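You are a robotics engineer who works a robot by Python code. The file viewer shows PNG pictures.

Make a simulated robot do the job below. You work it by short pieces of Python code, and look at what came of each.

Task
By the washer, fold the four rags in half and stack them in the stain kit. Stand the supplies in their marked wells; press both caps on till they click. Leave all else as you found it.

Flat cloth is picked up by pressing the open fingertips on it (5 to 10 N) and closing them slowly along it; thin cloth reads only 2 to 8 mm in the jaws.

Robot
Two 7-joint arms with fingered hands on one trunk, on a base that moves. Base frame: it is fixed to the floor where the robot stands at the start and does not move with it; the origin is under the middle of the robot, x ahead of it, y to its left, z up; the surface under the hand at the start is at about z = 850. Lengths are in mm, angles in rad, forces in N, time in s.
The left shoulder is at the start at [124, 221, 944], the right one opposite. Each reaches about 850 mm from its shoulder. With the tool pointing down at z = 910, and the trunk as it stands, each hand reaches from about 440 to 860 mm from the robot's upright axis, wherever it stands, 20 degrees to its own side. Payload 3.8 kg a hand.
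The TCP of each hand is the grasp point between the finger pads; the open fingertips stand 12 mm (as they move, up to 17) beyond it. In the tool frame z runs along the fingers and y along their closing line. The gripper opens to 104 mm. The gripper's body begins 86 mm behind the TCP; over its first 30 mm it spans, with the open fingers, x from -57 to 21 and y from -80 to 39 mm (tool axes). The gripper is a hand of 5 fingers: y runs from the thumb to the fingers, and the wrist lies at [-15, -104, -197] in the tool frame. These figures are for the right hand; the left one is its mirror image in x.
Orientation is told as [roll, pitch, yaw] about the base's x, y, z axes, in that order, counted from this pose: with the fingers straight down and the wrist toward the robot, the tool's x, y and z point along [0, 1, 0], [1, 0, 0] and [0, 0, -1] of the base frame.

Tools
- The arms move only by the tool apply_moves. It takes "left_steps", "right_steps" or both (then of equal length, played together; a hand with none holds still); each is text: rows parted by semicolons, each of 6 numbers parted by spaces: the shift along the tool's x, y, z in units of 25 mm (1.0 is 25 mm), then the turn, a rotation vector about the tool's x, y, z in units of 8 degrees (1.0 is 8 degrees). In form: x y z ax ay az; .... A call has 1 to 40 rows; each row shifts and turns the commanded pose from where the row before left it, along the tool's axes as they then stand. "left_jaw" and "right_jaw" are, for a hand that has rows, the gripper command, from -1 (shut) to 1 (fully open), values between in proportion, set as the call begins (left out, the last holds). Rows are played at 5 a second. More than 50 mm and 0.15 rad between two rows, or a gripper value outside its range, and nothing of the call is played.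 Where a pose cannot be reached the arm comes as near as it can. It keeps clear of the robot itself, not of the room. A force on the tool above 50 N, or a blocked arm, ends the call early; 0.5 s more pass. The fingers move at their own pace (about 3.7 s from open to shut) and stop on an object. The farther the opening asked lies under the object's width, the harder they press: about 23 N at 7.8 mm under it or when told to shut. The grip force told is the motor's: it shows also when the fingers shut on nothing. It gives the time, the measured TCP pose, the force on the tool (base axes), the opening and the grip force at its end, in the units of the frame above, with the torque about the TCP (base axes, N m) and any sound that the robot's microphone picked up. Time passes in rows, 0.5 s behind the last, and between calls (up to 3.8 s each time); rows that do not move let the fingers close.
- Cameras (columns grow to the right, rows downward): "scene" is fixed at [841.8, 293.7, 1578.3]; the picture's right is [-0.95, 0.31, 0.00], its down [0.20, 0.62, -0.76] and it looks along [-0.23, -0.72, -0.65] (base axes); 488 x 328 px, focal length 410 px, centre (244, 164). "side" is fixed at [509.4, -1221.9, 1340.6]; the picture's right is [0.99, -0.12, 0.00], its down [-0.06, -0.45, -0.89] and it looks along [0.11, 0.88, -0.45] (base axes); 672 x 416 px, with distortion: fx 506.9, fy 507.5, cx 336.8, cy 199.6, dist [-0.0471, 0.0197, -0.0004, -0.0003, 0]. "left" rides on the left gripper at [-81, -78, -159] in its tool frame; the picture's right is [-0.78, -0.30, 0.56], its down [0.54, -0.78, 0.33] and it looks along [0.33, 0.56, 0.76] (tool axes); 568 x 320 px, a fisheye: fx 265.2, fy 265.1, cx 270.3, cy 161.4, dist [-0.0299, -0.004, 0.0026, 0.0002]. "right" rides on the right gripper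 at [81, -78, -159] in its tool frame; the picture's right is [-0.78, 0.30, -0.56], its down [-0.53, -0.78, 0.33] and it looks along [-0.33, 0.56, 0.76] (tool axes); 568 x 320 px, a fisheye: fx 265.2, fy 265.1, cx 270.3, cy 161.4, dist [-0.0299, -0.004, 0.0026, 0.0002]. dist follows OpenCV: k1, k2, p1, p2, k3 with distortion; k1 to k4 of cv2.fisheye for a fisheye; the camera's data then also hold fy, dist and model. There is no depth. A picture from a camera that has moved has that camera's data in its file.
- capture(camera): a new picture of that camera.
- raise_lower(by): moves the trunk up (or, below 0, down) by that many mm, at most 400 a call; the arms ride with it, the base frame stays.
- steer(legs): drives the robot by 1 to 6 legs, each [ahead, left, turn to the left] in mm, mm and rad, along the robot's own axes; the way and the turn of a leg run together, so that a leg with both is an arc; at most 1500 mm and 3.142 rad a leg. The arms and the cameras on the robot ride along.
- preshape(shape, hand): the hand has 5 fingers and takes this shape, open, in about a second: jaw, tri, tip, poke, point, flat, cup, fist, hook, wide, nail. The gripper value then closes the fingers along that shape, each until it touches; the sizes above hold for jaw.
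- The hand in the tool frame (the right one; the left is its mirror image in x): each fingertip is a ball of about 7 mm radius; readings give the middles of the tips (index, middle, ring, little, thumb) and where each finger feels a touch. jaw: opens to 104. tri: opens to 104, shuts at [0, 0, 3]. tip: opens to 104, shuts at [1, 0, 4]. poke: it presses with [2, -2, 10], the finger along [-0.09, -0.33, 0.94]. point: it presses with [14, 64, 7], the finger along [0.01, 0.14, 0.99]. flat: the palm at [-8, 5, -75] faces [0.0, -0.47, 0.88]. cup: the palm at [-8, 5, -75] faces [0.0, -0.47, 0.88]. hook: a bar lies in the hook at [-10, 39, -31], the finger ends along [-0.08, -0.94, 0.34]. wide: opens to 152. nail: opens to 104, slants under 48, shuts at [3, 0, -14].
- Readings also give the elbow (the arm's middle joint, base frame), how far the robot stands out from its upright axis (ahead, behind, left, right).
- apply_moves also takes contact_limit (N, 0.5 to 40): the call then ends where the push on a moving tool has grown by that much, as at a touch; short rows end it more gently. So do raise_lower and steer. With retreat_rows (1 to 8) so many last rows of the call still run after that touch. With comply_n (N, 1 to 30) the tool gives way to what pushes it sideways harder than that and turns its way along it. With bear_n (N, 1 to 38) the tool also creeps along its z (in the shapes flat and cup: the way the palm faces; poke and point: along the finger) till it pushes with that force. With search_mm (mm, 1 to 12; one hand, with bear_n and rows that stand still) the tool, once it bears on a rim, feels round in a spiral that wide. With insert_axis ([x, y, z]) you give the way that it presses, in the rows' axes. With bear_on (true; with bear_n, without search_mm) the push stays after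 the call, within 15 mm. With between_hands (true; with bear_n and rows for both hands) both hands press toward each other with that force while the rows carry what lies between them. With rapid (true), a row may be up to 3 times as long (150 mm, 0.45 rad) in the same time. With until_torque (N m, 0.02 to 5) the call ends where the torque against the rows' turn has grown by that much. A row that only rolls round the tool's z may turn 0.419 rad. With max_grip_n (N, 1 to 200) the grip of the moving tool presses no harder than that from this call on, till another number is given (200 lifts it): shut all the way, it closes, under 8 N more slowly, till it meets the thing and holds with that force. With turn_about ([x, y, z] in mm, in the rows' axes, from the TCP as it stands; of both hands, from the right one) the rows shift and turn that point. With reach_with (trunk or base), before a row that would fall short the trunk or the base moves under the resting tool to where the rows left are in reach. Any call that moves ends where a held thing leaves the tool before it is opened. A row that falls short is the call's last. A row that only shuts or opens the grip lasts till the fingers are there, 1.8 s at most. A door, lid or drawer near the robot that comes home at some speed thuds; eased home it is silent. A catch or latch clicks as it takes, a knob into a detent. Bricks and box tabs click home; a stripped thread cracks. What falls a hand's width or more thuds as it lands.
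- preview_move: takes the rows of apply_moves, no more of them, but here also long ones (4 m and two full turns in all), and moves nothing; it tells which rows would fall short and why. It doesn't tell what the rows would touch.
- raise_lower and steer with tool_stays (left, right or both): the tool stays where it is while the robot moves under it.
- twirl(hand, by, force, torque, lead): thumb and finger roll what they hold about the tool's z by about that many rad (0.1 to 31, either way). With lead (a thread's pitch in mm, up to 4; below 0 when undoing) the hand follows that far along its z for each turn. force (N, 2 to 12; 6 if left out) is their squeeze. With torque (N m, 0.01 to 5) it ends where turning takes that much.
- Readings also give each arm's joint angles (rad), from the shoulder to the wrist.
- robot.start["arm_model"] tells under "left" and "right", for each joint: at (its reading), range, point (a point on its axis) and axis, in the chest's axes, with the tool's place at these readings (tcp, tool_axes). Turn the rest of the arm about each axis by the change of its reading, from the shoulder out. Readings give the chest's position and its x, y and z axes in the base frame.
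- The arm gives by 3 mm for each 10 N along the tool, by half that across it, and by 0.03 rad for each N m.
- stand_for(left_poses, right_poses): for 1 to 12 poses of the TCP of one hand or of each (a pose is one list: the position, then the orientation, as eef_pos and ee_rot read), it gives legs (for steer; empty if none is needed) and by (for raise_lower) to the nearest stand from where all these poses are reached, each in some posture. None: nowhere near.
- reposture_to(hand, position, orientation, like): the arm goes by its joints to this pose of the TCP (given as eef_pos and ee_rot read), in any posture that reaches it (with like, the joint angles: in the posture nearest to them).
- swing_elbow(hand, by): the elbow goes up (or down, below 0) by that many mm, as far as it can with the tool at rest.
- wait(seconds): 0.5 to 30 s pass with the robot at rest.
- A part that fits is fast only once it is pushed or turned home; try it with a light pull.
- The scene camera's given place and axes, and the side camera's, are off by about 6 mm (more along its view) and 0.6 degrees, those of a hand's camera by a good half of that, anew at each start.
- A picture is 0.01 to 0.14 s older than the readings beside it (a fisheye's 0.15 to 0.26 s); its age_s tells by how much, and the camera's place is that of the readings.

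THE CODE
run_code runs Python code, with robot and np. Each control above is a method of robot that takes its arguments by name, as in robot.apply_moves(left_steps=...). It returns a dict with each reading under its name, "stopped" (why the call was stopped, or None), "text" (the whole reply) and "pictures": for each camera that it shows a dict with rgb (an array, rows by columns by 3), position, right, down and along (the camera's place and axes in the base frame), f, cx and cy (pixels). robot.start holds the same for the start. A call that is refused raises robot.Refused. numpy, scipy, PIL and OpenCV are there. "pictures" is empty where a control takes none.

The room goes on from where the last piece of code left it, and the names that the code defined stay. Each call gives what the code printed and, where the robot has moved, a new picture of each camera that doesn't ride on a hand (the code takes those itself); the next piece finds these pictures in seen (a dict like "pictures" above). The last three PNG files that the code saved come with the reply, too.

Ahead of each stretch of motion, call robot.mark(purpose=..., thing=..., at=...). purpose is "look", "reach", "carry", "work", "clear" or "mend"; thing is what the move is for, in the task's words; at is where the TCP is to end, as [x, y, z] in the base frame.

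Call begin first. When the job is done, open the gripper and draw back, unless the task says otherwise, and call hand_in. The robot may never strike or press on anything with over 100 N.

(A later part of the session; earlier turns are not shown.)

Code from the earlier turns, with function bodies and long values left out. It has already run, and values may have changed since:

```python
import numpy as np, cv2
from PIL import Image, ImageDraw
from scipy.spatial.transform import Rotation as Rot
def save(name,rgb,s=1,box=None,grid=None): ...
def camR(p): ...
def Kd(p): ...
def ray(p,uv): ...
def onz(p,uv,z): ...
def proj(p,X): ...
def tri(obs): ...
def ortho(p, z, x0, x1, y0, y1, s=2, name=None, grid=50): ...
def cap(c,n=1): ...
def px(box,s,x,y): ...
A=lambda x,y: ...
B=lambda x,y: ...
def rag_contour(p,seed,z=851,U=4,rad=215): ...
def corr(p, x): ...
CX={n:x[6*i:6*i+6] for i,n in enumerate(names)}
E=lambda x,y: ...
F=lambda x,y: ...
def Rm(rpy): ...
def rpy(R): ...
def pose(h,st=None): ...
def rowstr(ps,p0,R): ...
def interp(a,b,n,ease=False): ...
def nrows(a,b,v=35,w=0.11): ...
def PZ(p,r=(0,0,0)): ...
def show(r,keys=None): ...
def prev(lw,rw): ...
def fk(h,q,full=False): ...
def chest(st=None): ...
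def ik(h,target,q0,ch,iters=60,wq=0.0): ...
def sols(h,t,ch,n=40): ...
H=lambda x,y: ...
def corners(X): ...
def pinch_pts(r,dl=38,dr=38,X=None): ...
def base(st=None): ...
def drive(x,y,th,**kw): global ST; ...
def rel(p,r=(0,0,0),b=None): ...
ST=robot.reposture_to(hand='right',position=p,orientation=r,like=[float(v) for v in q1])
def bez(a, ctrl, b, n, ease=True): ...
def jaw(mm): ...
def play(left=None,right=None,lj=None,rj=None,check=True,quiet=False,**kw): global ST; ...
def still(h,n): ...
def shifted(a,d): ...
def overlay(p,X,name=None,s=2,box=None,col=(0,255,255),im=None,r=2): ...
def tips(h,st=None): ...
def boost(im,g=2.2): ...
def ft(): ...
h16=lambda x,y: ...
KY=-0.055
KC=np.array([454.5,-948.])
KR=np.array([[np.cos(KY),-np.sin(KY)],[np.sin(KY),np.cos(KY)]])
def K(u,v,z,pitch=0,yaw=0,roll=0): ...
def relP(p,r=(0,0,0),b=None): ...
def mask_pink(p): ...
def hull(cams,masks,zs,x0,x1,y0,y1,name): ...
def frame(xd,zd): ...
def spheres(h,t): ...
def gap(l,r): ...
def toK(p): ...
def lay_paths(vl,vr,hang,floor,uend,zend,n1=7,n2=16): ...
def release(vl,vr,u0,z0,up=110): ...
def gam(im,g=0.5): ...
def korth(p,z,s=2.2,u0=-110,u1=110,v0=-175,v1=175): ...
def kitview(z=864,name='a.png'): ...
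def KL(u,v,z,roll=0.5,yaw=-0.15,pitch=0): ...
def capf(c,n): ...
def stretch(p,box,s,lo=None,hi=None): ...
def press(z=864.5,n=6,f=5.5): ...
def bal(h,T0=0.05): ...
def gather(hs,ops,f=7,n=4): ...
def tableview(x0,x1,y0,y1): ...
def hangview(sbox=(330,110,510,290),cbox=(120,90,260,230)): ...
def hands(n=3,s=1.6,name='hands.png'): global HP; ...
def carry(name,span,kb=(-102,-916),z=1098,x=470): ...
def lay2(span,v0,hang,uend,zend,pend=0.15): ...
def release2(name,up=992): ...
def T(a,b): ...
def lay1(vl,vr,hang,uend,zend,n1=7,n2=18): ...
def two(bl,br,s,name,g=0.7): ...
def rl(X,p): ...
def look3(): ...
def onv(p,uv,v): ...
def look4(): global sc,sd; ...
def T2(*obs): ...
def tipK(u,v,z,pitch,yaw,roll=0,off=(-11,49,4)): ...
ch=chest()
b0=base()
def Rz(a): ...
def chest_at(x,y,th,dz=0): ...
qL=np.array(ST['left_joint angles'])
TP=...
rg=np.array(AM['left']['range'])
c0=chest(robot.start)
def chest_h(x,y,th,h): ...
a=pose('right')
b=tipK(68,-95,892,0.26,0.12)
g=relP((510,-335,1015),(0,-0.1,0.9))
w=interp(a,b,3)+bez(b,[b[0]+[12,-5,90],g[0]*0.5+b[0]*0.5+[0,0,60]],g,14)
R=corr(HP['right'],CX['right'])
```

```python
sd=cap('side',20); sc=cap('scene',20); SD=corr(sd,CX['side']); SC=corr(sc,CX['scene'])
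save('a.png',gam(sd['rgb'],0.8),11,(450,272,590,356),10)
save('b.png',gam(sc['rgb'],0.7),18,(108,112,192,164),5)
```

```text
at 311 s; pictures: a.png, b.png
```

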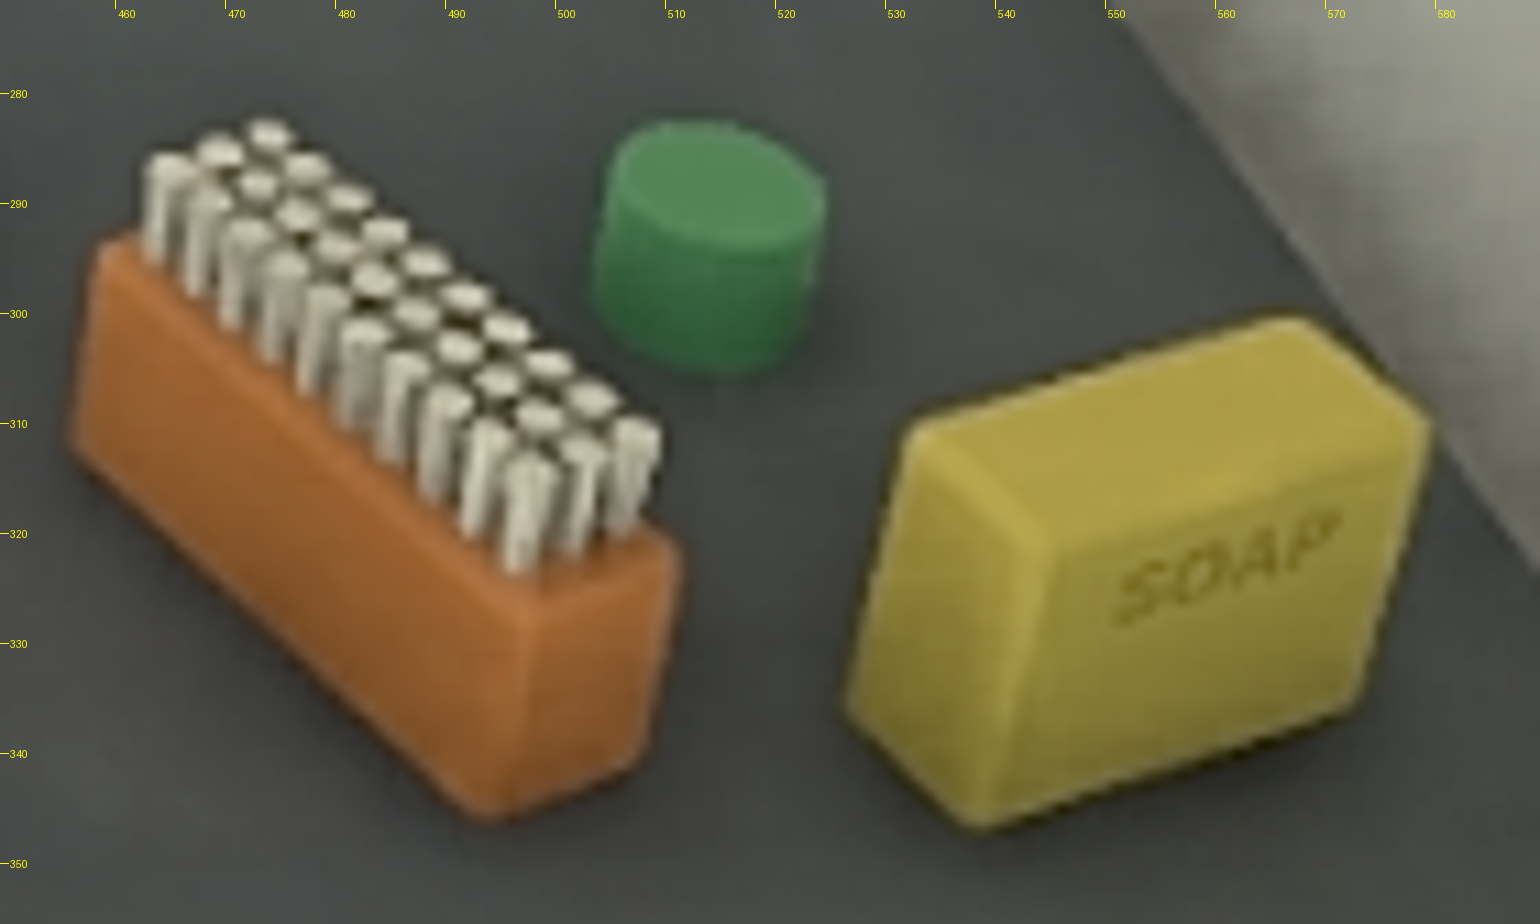

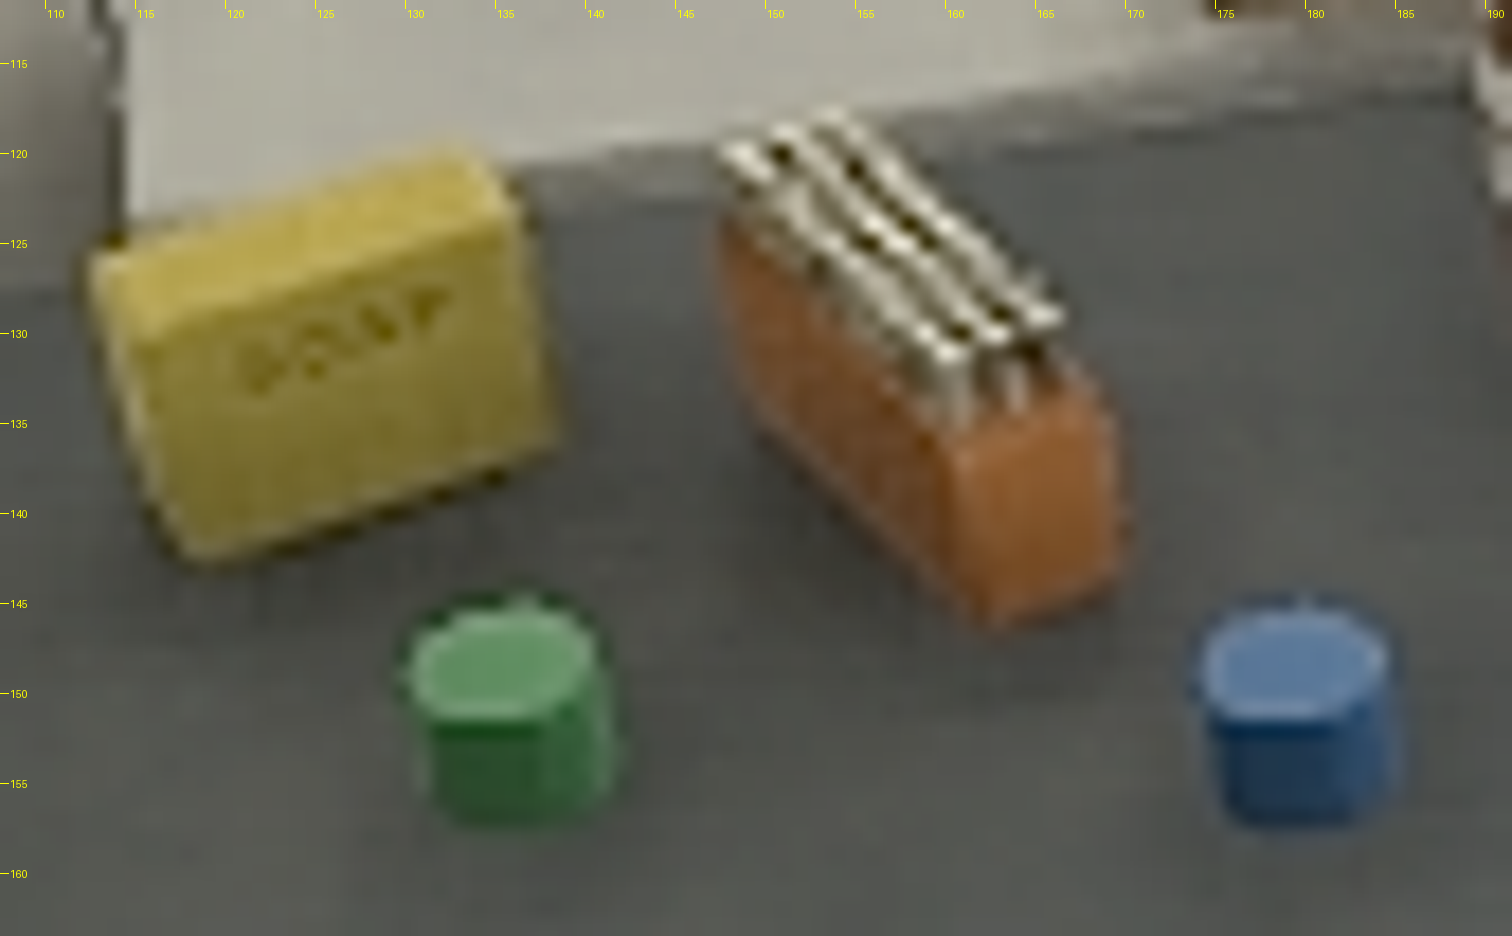

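```python
from scipy.optimize import least_squares
from scipy.spatial import ConvexHull
def contour(score,thr,box,seed=None,up=6,step=3):
    x0,y0,x1,y1=box; s=cv2.resize(score[y0:y1,x0:x1].astype(np.float32),None,fx=up,fy=up,interpolation=cv2.INTER_CUBIC)
    cs,_=cv2.findContours((s>thr).astype(np.uint8),cv2.RETR_EXTERNAL,cv2.CHAIN_APPROX_NONE)
    if seed is None: c=max(cs,key=cv2.contourArea)
    else: c=max(cs,key=lambda c:cv2.pointPolygonTest(c,((seed[0]-x0+.5)*up,(seed[1]-y0+.5)*up),True))
    return (c[::step,0,:]+0.5)/up-0.5+[x0,y0]
def hulld(p,X,uv):
    q=proj(p,X); E=ConvexHull(q).equations; return (uv@E[:,:2].T+E[:,2]).max(1)
_d=np.array([[a,b,c] for a in np.linspace(0,1,4) for b in np.linspace(0,1,4) for c in np.linspace(0,1,4) if max(a,b,c)==1]); _d/=np.linalg.norm(_d,axis=1)[:,None]
def rbox(Lx,Wy,H,r=2.5):
    P=[]
    for sx in (-1,1):
        for sy in (-1,1):
            for sz in (-1,1):
                s=np.array([sx,sy,sz]); P.append(s*(np.array([Lx,Wy,H])/2-r)+_d*s*r)
    P+= [np.array([[t*(Lx/2-r),sy*(Wy/2-0.3*r),sz*(H/2-0.3*r)] for t in np.linspace(-1,1,7) for sy in (-1,1) for sz in (-1,1)])]
    return np.vstack(P)+[0,0,H/2]
def place(P,x,y,yaw,z=850): return P@Rz(yaw).T+[x,y,z]
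def drawfit(p,X,uv,box,s,g=0.8):
    im=save(None,gam(p['rgb'],g),s,box); d=ImageDraw.Draw(im); q=proj(p,X); q=q[ConvexHull(q).vertices]
    f=lambda a:((a[0]+.5-box[0])*s,(a[1]+.5-box[1])*s)
    d.line([f(a) for a in np.vstack([q,q[:1]])],fill=(0,255,255))
    if uv is not None:
        for a in uv: x,y=f(a); d.ellipse([x-1,y-1,x+1,y+1],fill=(255,0,0))
    return im
def row(ims,name):
    im=Image.new('RGB',(sum(i.width for i in ims),max(i.height for i in ims))); x=0
    for i in ims: im.paste(i,(x,0)); x+=i.width
    im.save(name)
def yel(p): r=p['rgb'].astype(float); return (r[...,0]+r[...,1])/2-r[...,2]
def org(p): r=p['rgb'].astype(float); return r[...,0]-r[...,2]
ob=[(SD,contour(yel(SD),36,(520,292,590,354))),(SC,contour(yel(SC),42,(108,114,144,148)))]
f=lambda t:np.hstack([hulld(p,place(rbox(*t[3:6],3),*t[:3]),uv) for p,uv in ob])
r=least_squares(f,[868,-722,0.2,62,24,42],loss='soft_l1',f_scale=0.4,x_scale=[1,1,.03,1,1,1]); SOAP=r.x; print('soap',np.round(r.x,2),np.std(r.fun))
ims=[drawfit(SD,place(rbox(*SOAP[3:6],3),*SOAP[:3]),ob[0][1],(520,292,590,354),7),drawfit(SC,place(rbox(*SOAP[3:6],3),*SOAP[:3]),ob[1][1],(108,114,144,148),12)]
row(ims,'a.png')
c1=contour(org(SD),42,(450,285,520,352)); c2=contour(org(SC),36,(143,118,174,150))
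k1=(c1[:,0]<459)|(c1[:,1]>322)&(c1[:,0]>505)|((c1[:,1]-310)>(c1[:,0]-456)*0.75); k2=(c2[:,0]>168)|(c2[:,0]<148)&(c2[:,1]>125)|((c2[:,1]-131)>(c2[:,0]-148)*0.6)
ob=[(SD,c1[k1]),(SC,c2[k2])]
BT=[(SD,(464.3,286.4),(-1,1)),(SD,(473.4,283.3),(1,1)),(SD,(497.6,313.5),(-1,-1)),(SD,(506.8,310.3),(1,-1))]
def f(t):
    o=[hulld(p,place(rbox(*t[3:6],2),*t[:3]),uv) for p,uv in ob]
    for p,uv,(a,b) in BT: o.append(3*(proj(p,place(np.array([[b*t[6],-a*t[7],t[8]]]),*t[:3]))[0]-uv))
    for uv in [(458.3,293.5),(510.8,321)]: o.append(3*hulld(SD,place(rbox(*t[3:6],2),*t[:3]),np.array([uv])))
    return np.hstack(o)
r=least_squares(f,[783,-695,1.87,80,25,30,35,7,45],loss='soft_l1',f_scale=0.4,x_scale=[1,1,.03,1,1,1,1,1,1]); BRUSH=r.x; print('brush',np.round(r.x,2),np.std(r.fun))
row([drawfit(SD,place(rbox(*BRUSH[3:6],2),*BRUSH[:3]),ob[0][1],(450,278,520,352),7),drawfit(SC,place(rbox(*BRUSH[3:6],2),*BRUSH[:3]),ob[1][1],(143,114,174,150),14)],'b.png')
```

```text
soap [ 871.74 -721.67    0.22   62.54   24.49   49.02] 0.43558765072891775
brush [ 783.27 -688.6     1.92   84.23   24.26   36.91   33.86    7.79   51.34] 0.4300873440124314
at 311 s; pictures: a.png, b.png
```

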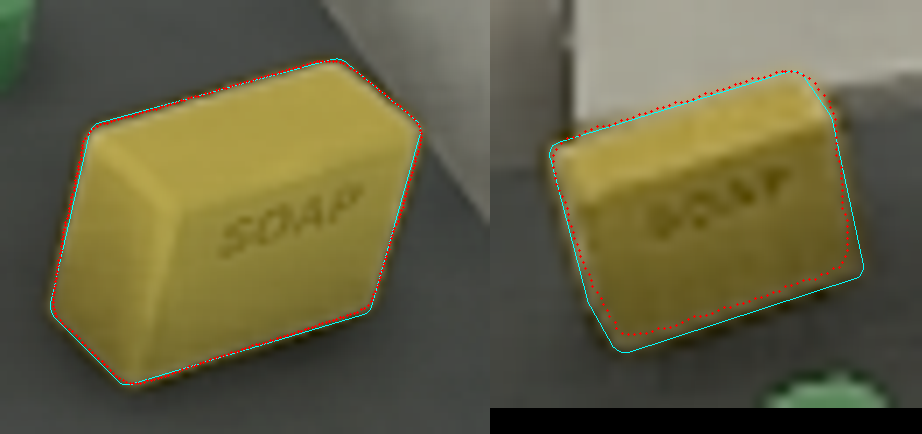

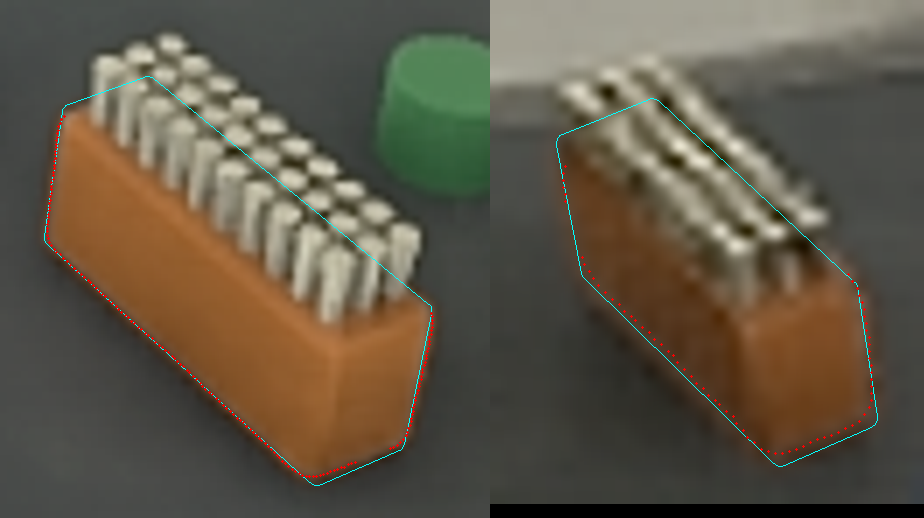

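```python
TP['soap']=PZ((871.7,-721.7,888),(0,0,0.22)); TP['brush']=PZ((783,-689,880),(0,0,0.35)); TP['sodaW']=PZ((668,-1068,900),(0,0,-0.3)); TP['vin']=PZ((412,-650,905),(0,0,-0.6)); TP['stick']=PZ((443,-721,925),(0,0,-0.4))
TP['enzW']=PZ((593,-926,960),(0,0,-0.2)); TP['vinW2']=PZ((597,-844,960),(0,0,-0.2))
for cand,ks in [((12,-850,-0.5,150),['soap','soapW','brush','brushW','soda','sodaW','capB','capG','enzW','vinW2']),((-20,-900,-0.15,150),['soda','sodaW','stick','stickW','perox','enz','vin','vinW','capB'])]:
    c=chest_h(*cand); print(cand)
    for k in ks:
        q,e,er,pp=ik('left',TP[k],qL,c); print('  %-7s e %.0f %.2f'%(k,e,er),np.round(q,2),'marg %.2f'%np.min(np.minimum(q-rg[:,0],rg[:,1]-q)),'el',np.round(pp[3]))
L=corr(HP['left'],CX['left']); LK0=L
ZB=884.5
def kimg(p,z=ZB,s=4,u0=80,u1=262,v0=-165,v1=165):
    vs=np.arange(v1,v0,-1/s); us=np.arange(u1,u0,-1/s); V,U=np.meshgrid(vs,us)
    XY=KC+np.c_[U.ravel(),V.ravel()]@KR.T
    uv=proj(p,np.c_[XY,np.full(U.size,z)]).reshape(U.shape+(2,)).astype(np.float32)
    return cv2.remap(p['rgb'].astype(np.float32),uv[...,0],uv[...,1],cv2.INTER_CUBIC)
KT=kimg(L); KTR=kimg(R)
Image.fromarray(np.clip(np.vstack([KT,KTR])*1.3,0,255).astype(np.uint8)).save('a.png')
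def wells(I,s=4,u1=262,v1=165):
    g=I[...,0]; out={}
    for nm,(u,v) in dict(VIN=(136,111),ENZ=(137,29),PER=(136,-46),STK=(136,-112),SOAP=(220,104),BRU=(219,0),SODA=(220,-108)).items():
        x,y=int((v1-v)*s),int((u1-u)*s)
        thr=0.5*(np.median(g[150:600])*1.0+np.percentile(g[y-30:y+30,x-30:x+30],80))
        cs,_=cv2.findContours((g<thr).astype(np.uint8),cv2.RETR_EXTERNAL,cv2.CHAIN_APPROX_NONE)
        c=max(cs,key=lambda c:cv2.pointPolygonTest(c,(x,y),True))[:,0,:].astype(float); P=np.c_[u1-c[:,1]/s,v1-c[:,0]/s]
        if nm in('SOAP','BRU'):
            def f(t):
                Q=(P-t[:2])@Rz(t[2])[:2,:2]; return np.maximum(abs(Q[:,0])-t[3]/2,abs(Q[:,1])-t[4]/2)
            r=least_squares(f,[u,v,0,29,70],loss='cauchy',f_scale=0.5)
        else: r=least_squares(lambda t:np.linalg.norm(P-t[:2],axis=1)-t[2]/2,[u,v,40],loss='cauchy',f_scale=0.5)
        out[nm]=r.x; print(nm,np.round(r.x,2),round(float(np.median(abs(r.fun))),2))
    return out
WL0=wells(KT); WR0=wells(KTR)
```

```text
(12, -850, -0.5, 150)
  soap    e 0 0.00 [ 1.44  0.73 -0.96  0.67  0.74 -1.11  0.66] marg 0.64 el [ 450. -639. 1074.]
  soapW   e 0 0.00 [ 1.25  0.94 -0.89  1.23  1.74 -1.36 -0.98] marg 0.65 el [ 427. -574. 1053.]
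  brush   e 0 0.00 [ 1.17  1.11 -0.93  1.37  0.75 -1.32  1.07] marg 0.69 el [ 406. -529. 1060.]
  brushW  e 0 0.00 [ 1.31  0.71 -1.09  1.58  0.65 -1.51  1.16] marg 0.50 el [ 442. -640. 1041.]
  soda    e 0 0.00 [ 0.97  2.15 -1.15  2.43  1.03 -0.67  1.05] marg 0.08 el [ 209. -413. 1231.]
  sodaW   e 0 0.00 [ 1.4   0.43 -1.13  1.29  0.67 -1.37  0.96] marg 0.63 el [ 445. -723. 1048.]
  capB    e 0 0.00 [ 0.95  1.51 -0.94  1.55  1.13 -0.88  0.69] marg 0.97 el [ 340. -448. 1110.]
  capG    e 0 0.00 [ 1.27  0.97 -0.89  0.83  1.   -0.98  0.31] marg 0.79 el [ 425. -565. 1061.]
  enzW    e 0 0.00 [ 1.32  0.92 -1.    1.98  0.82 -1.64  1.15] marg 0.36 el [ 432. -582. 1062.]
  vinW2   e 0 0.00 [ 1.22  1.22 -0.9   2.12  0.93 -1.51  1.08] marg 0.40 el [ 394. -506. 1081.]
(-20, -900, -0.15, 150)
  soda    e 0 0.00 [ 1.01  1.45 -0.92  2.06  1.09 -1.    0.65] marg 0.45 el [ 164. -415. 1100.]
  sodaW   e 0 0.00 [ 1.54 -0.11 -1.18  0.66  0.76 -1.12  0.63] marg 0.29 el [ 339. -792. 1081.]
  stick   e 0 0.00 [ 1.03  1.53 -0.88  2.38  1.15 -1.06  0.69] marg 0.13 el [ 147. -409. 1118.]
  stickW  e 0 0.00 [ 1.48  0.13 -1.19  1.27  0.76 -1.35  0.79] marg 0.53 el [ 351. -724. 1063.]
  perox   e 0 0.00 [ 1.3   0.89 -0.97  1.46  0.95 -1.22  0.52] marg 0.79 el [ 286. -509. 1056.]
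  enz     e 0 0.00 [ 1.13  1.21 -0.92  1.76  0.99 -1.17  0.68] marg 0.75 el [ 218. -446. 1070.]
  vin     e 0 0.00 [ 0.94  1.91 -0.96  2.37  1.56 -0.65  0.12] marg 0.15 el [  69. -405. 1191.]
  vinW    e 0 0.00 [ 1.31  0.72 -1.08  1.74  0.77 -1.42  0.93] marg 0.58 el [ 312. -554. 1042.]
  capB    e 0 0.00 [ 1.33  0.75 -0.97  0.91  1.   -1.    0.24] marg 0.88 el [ 309. -543. 1051.]
VIN [204.61  60.67 210.28] 12.85
ENZ [137.82  24.4   42.3 ] 0.14
PER [137.41 -50.97  35.21] 0.18
STK [ 137.13 -119.38   28.6 ] 0.14
SOAP [220.49  98.73  -0.    28.14  66.3 ] 0.21
BRU [220.12  -4.4   -0.01  30.41  87.23] 0.18
SODA [ 220.26 -114.41   55.82] 0.29
VIN [123.66 126.14  66.15] 6.12
ENZ [131.57  35.72  42.04] 0.22
PER [131.93 -39.59  34.68] 0.28
STK [ 132.27 -108.05   27.75] 0.19
SOAP [213.77 112.69  -0.    27.5   66.24] 0.29
BRU [214.11   8.19  -0.    30.03  86.84] 0.36
SODA [ 214.49 -101.92   55.62] 0.45
at 311 s; pictures: a.png
```

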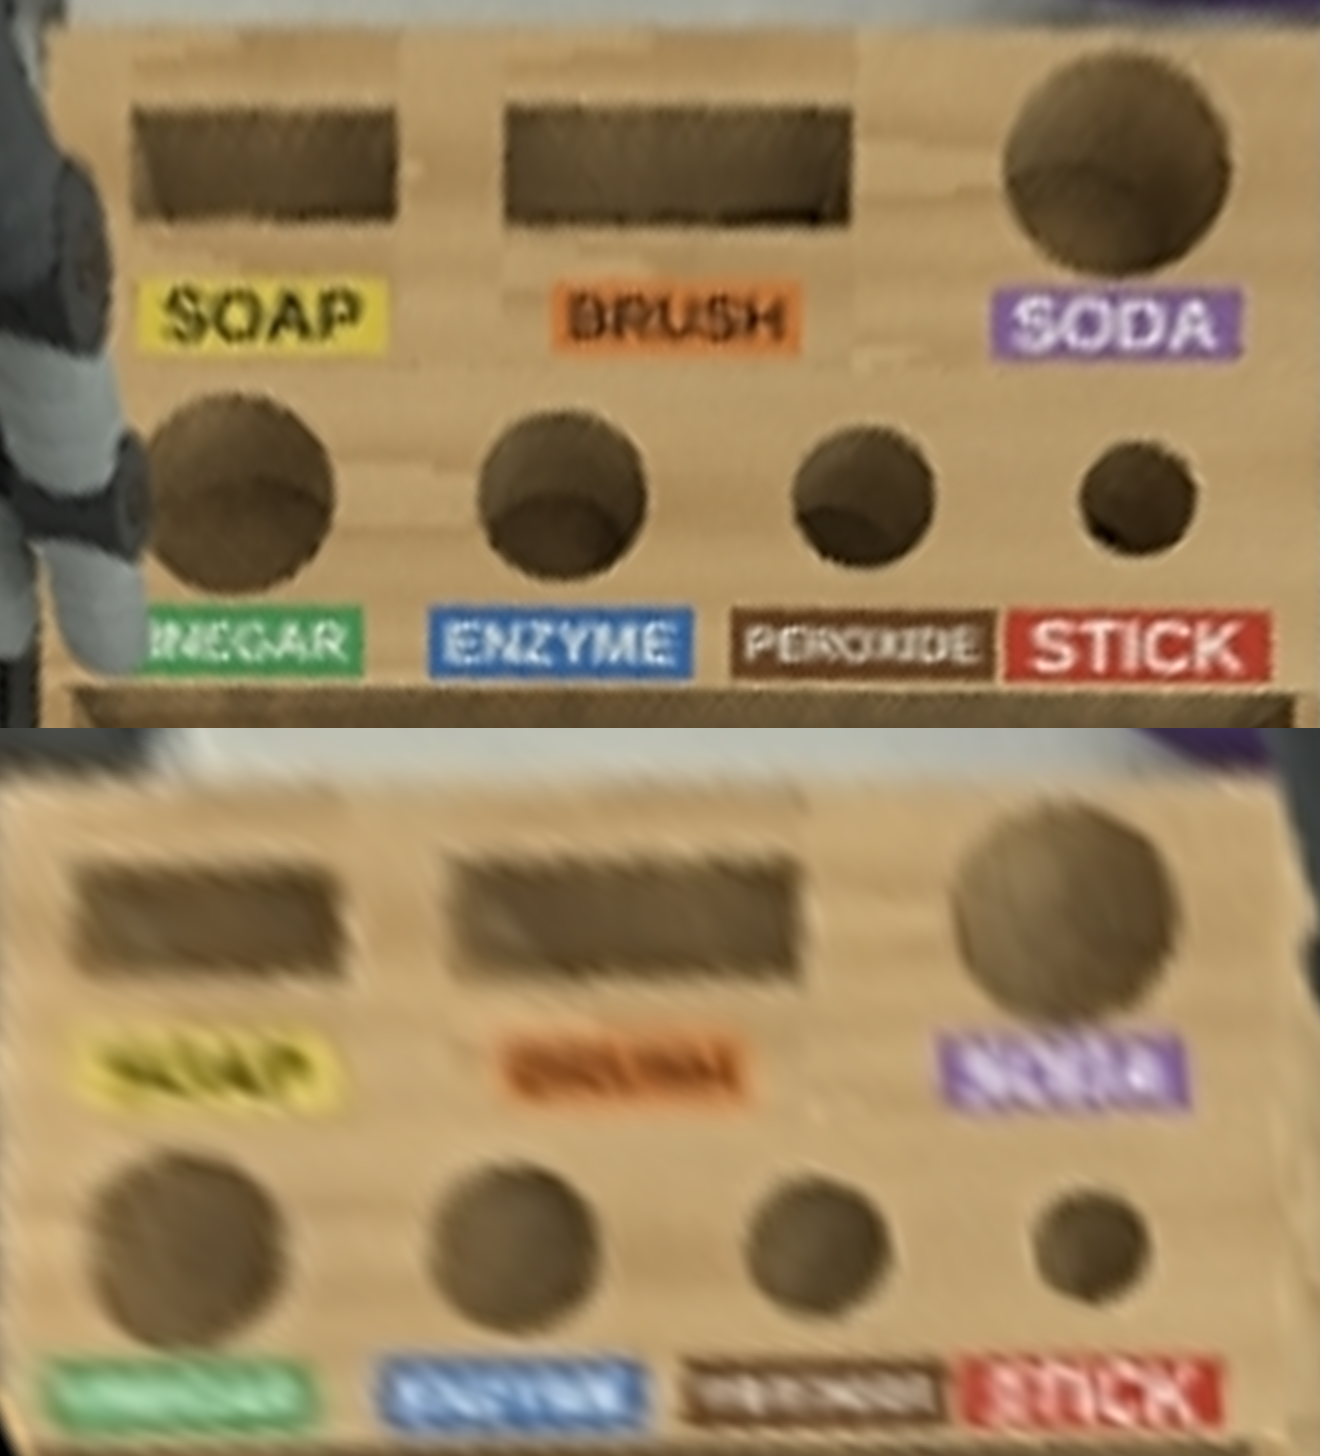

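```python
WK=dict(VIN=(138.2,106.5),ENZ=(137.8,24.4),PER=(137.4,-51.0),STK=(137.1,-119.4),SOAP=(220.5,98.7),BRU=(220.1,-4.4),SODA=(220.3,-114.4))
robot.mark(purpose='reach',thing='soap',at=[871.7,-721.7,890.])
drive(12,-850,-0.5); show(ST)
if not ST['stopped']:
    a=pose('left'); g=PZ((868,-722,940),(0,-0.02,0.22))
    w=bez(a,[np.array([680,-860,1030]),np.array([840,-730,1005])],g,16)
    play(w,None,jaw(84),None); ft()
    L=capf('left',8); save('l.png',gam(L['rgb'],0.8),2.6,None,20)
```

```text
t 312.6 stopped: None
left [560.4, -1022.4, 995.1] [-0.037, -0.045, -0.653] F [0.1, -0.2, 0.2] T [0.04, 0.02, 0.01] w 25.2 g 0.1 q [1.393, 0.745, -0.993, 1.899, 0.927, -1.477, 0.827] el [447.1, -632.0, 1064.9]
right [301.3, -1389.1, 1015.9] [0.005, -0.093, 0.4] F [0.0, -0.1, 0.5] T [-0.01, 0.03, 0.02] w 84.9 g 0.0 q [1.335, 1.377, -0.906, 1.703, 1.95, -1.237, -0.611] el [-108.9, -1359.0, 1113.1]
{'trunk travel left (down, up)': [-207.0, 249.0], 'robot x, y, heading': [13.2, -856.0, -0.496], 'stands out': [630.0, 380.0, 480.0, 570.0], 'chest position': [25.8, -860.4, 1133.6]}
t 316.4 stopped: None
left [867.0, -720.8, 940.4] [0.0, -0.019, 0.221] F [0.0, -0.5, -0.2] T [0.05, 0.0, 0.02] w 86.4 g 0.0 q [1.489, 0.777, -0.942, 0.789, 0.721, -1.218, 0.667] el [450.0, -625.0, 1088.1]
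{"left joints allow a turn about the tool's z of": [0.698, -0.524], 'trunk travel left (down, up)': [-207.0, 249.0], 'robot x, y, heading': [12.9, -856.0, -0.496], 'stands out': [740.0, 380.0, 600.0, 570.0], 'chest position': [24.9, -860.0, 1132.9]}
['left_fingertips: [[-6.6, 49.9, 4.4], [11.5, 49.6, 3.5], [28.5, 48.6, 0.2], [42.8, 50.1, -15.1], [0.1, -50.7, 3.2]]', 'right_fingertips: [[5.8, 49.6, 4.2], [-10.5, 48.6, 3.9], [-27.5, 50.0, 0.1], [-43.0, 50.2, -14.3], [0.3, -49.8, 2.9]]']
at 316 s; pictures: scene, side, l.png
```

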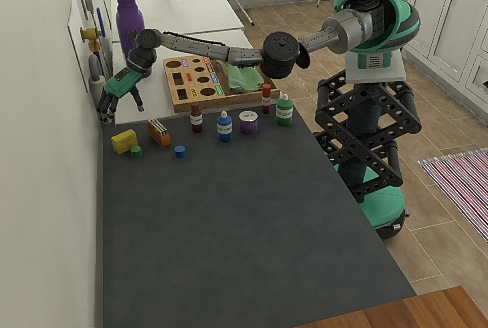

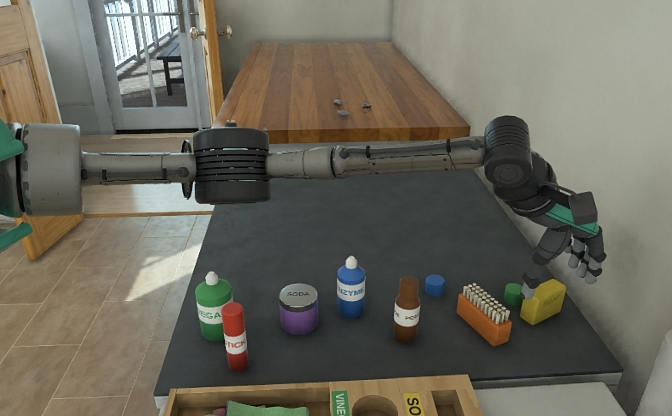

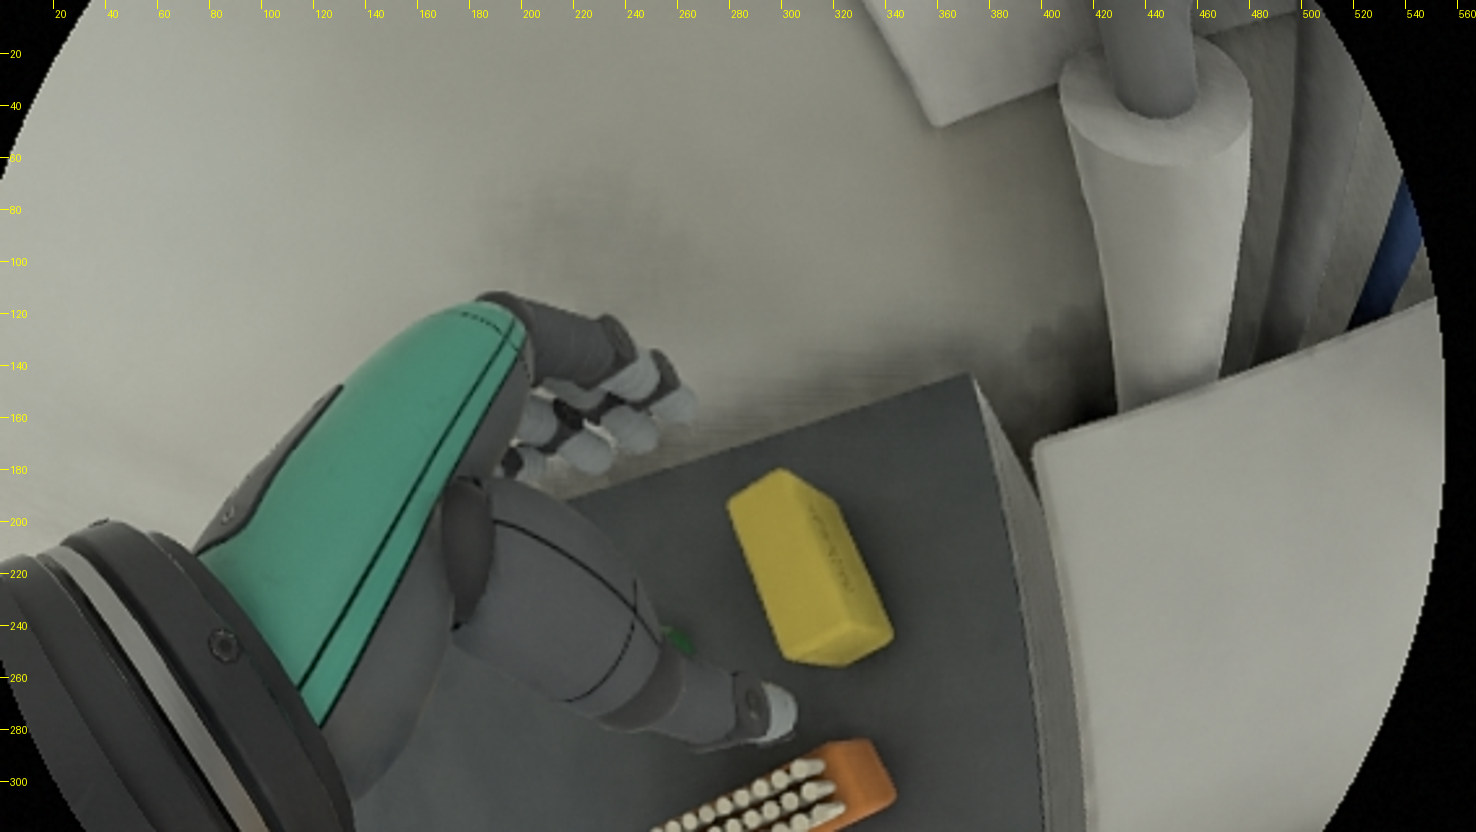

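```python
print([l for l in ST['text'].split('\n') if 'sound' in l.lower() or 'heard' in l.lower()], [k for k in ST if 'sound' in k])
sd=cap('side',12); sc=cap('scene',12); SD=corr(sd,CX['side']); SC=corr(sc,CX['scene'])
cL=contour(yel(L),45,(270,170,352,265))
f=lambda t:hulld(L,place(rbox(62,24,48,3),*t[:3]),cL)
r=least_squares(f,[868,-690,0.6],loss='soft_l1',f_scale=0.4,x_scale=[1,1,.03]); S1=r.x; print('left',np.round(r.x,2),np.std(r.fun))
r2=least_squares(lambda t:hulld(L,place(rbox(*t[3:6],3),*t[:3]),cL),list(S1)+[62,24,48],loss='soft_l1',f_scale=0.4,x_scale=[1,1,.03,1,1,1]); print('left free',np.round(r2.x,2),np.std(r2.fun))
cS=contour(yel(SD),36,(512,272,575,332))
r=least_squares(lambda t:hulld(SD,place(rbox(62,24,48,3),*t[:3]),cS),S1,loss='cauchy',f_scale=0.4,x_scale=[1,1,.03]); S2=r.x; print('side',np.round(r.x,2),np.std(r.fun))
a=drawfit(L,place(rbox(62,24,48,3),*S1),cL,(225,135,355,295),6)
d=ImageDraw.Draw(a)
for q in proj(L,tips('left')): x,y=(q[0]+.5-225)*6,(q[1]+.5-135)*6; d.ellipse([x-55,y-55,x+55,y+55],outline=(255,0,255))
row([a,drawfit(SD,place(rbox(62,24,48,3),*S2),cS,(490,230,620,350),7)],'a.png')
print(np.round(onz(L,(372,143),850)),np.round(onz(L,(260,180),850)))
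```

```text
[] []
left [ 873.77 -723.18    3.37] 0.2810685087829681
left free [ 874.26 -722.79    3.38   63.53   25.09   46.69] 0.18238383587878904
side [ 881.47 -673.52    3.53] 1.8962872377102167
[ 939. -795.  850.] [ 948. -653.  850.]
at 316 s; pictures: a.png
```

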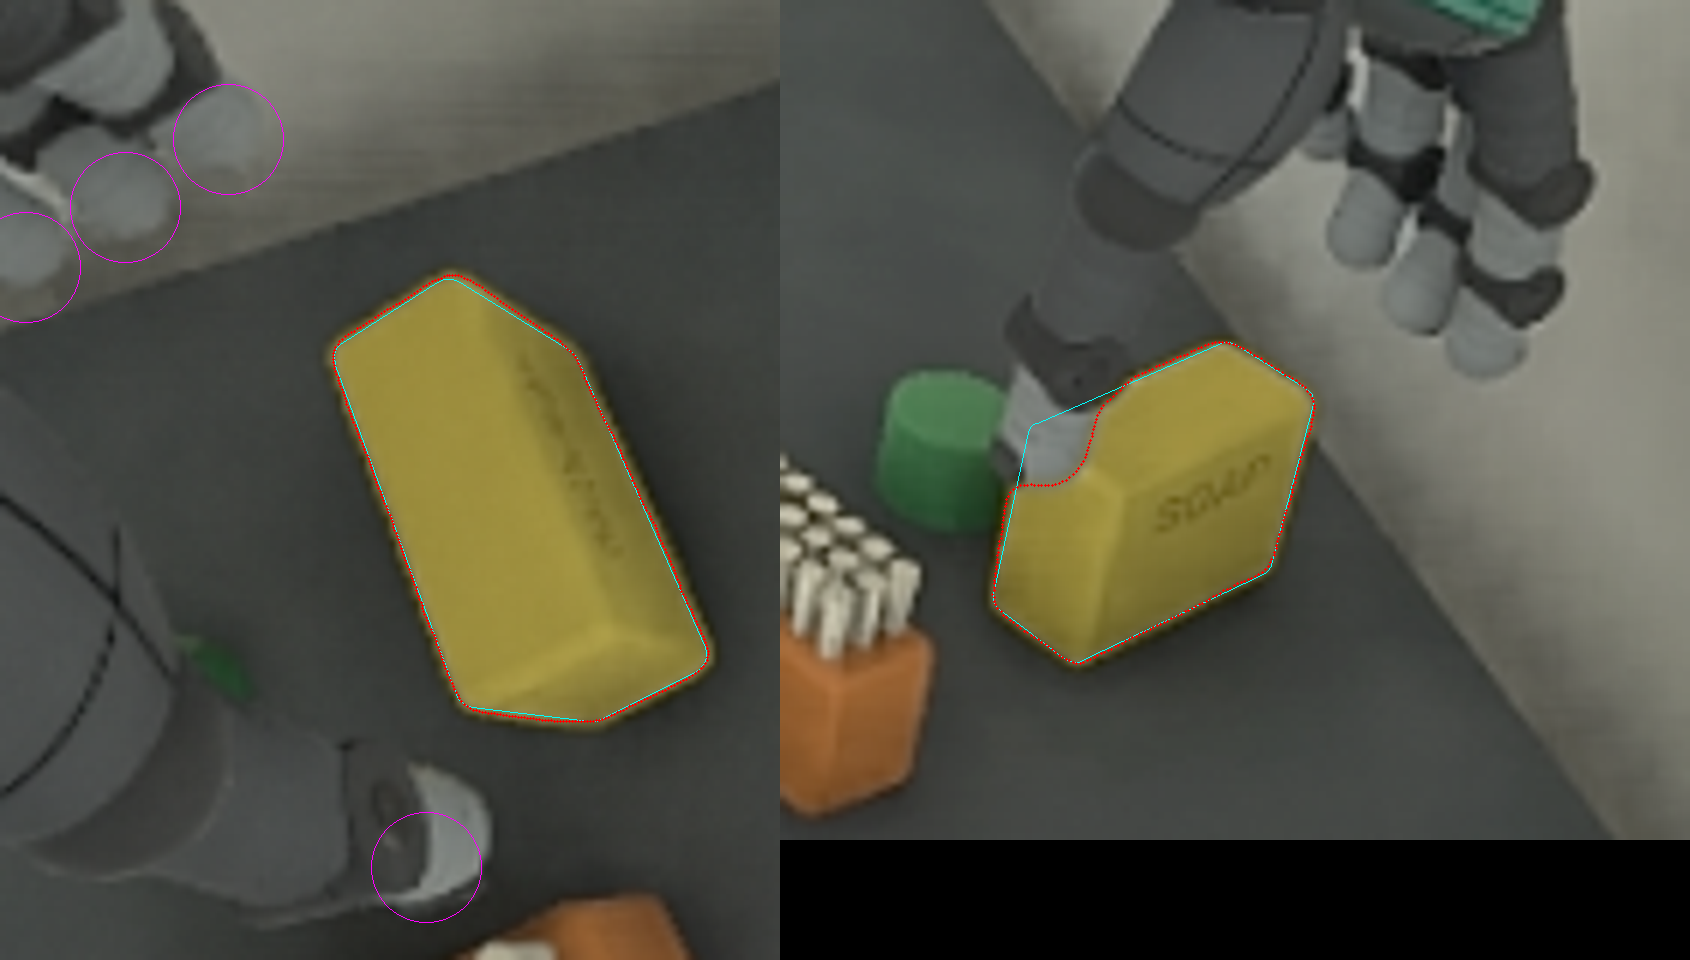

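```python
L=capf('left',8); save('l.png',gam(L['rgb'],0.8),2.6,None,20)
sd=cap('side',8); SD=corr(sd,CX['side']); sc=cap('scene',8); SC=corr(sc,CX['scene'])
row([save(None,gam(sd['rgb'],0.8),5,(440,220,630,370),20),save(None,gam(sc['rgb'],0.7),8,(95,85,195,175),20)],'a.png')
print(pose('left')[0],base())
```

```text
[ 867.  -720.8  940.4] [  12.9 -856.    -0.5]
at 316 s; pictures: l.png, a.png
```

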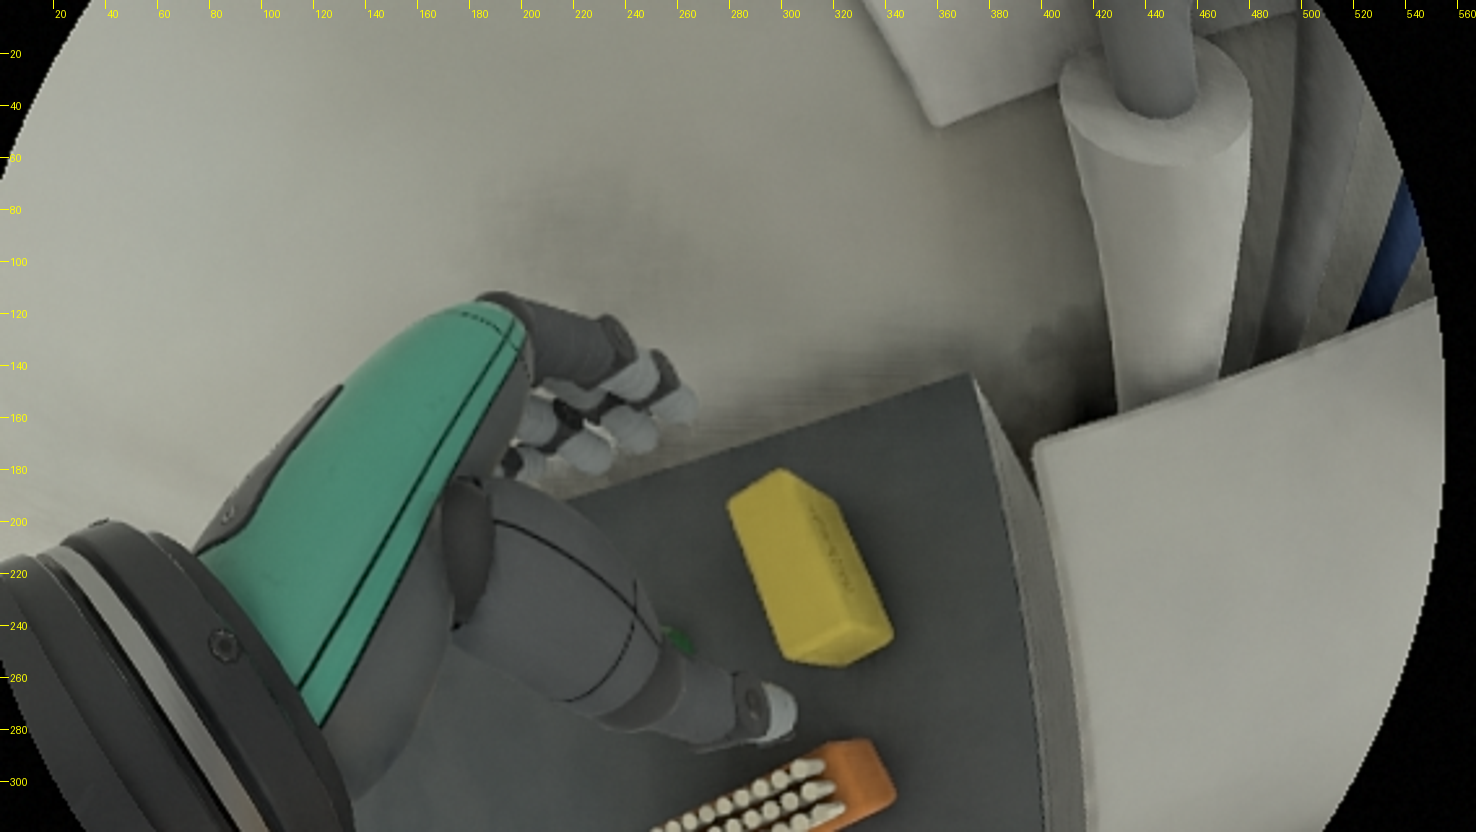

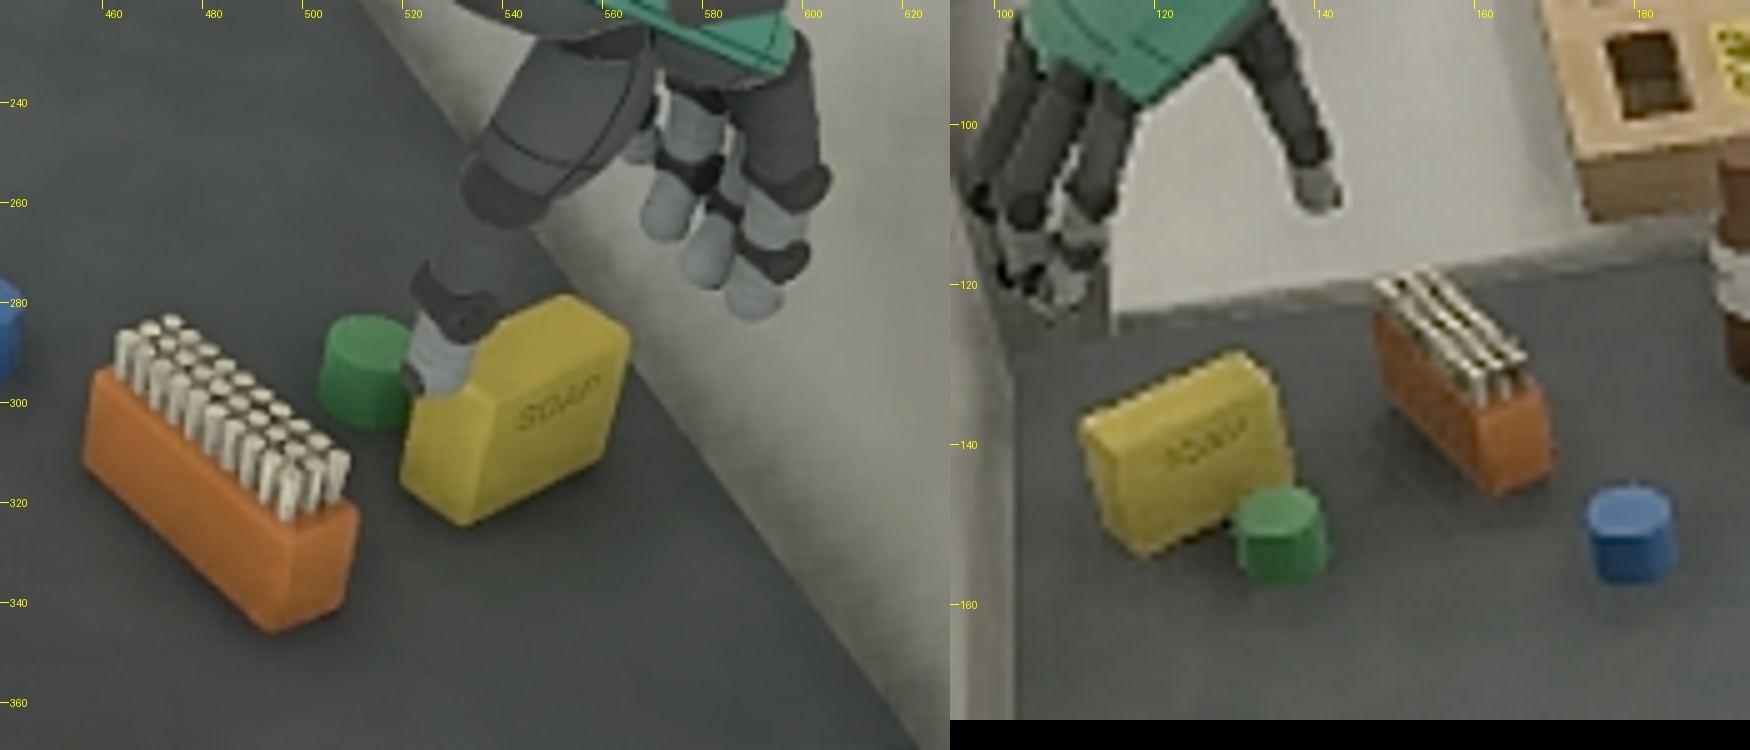

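```python
ST=robot.wait(seconds=0.5); print([l for l in ST['text'].split('\n') if 'sound' in l.lower() or 'force' in l.lower()])
L=capf('left',8); save('l.png',gam(L['rgb'],0.8),2.6,None,20)
sd=cap('side',10); SD=corr(sd,CX['side']); sc=cap('scene',10); SC=corr(sc,CX['scene'])
cS=contour(yel(SD),36,(512,272,575,332))
r=least_squares(lambda t:hulld(SD,place(rbox(62,24,48,3),*t[:3]),cS),[881,-673,0.39],loss='cauchy',f_scale=0.4,x_scale=[1,1,.03]); S2=r.x; print('side',np.round(r.x,2),np.median(abs(r.fun)))
row([drawfit(SD,place(rbox(62,24,48,3),*S2),cS,(490,230,620,350),6),drawfit(SC,place(rbox(62,24,48,3),*S2),None,(95,100,175,170),10)],'a.png')
```

```text
['left_force: [0.1, -0.2, 0.4]', 'left_mean force: [0.01, -0.22, 0.31]', 'left_grip_force: 0.1', 'right_force: [-0.1, 0.0, 0.3]', 'right_mean force: [0.0, 0.09, 0.39]', 'right_grip_force: 0.0']
side [ 881.46 -673.54    0.39] 0.2824931652390674
at 317 s; pictures: scene, side, l.png, a.png
```

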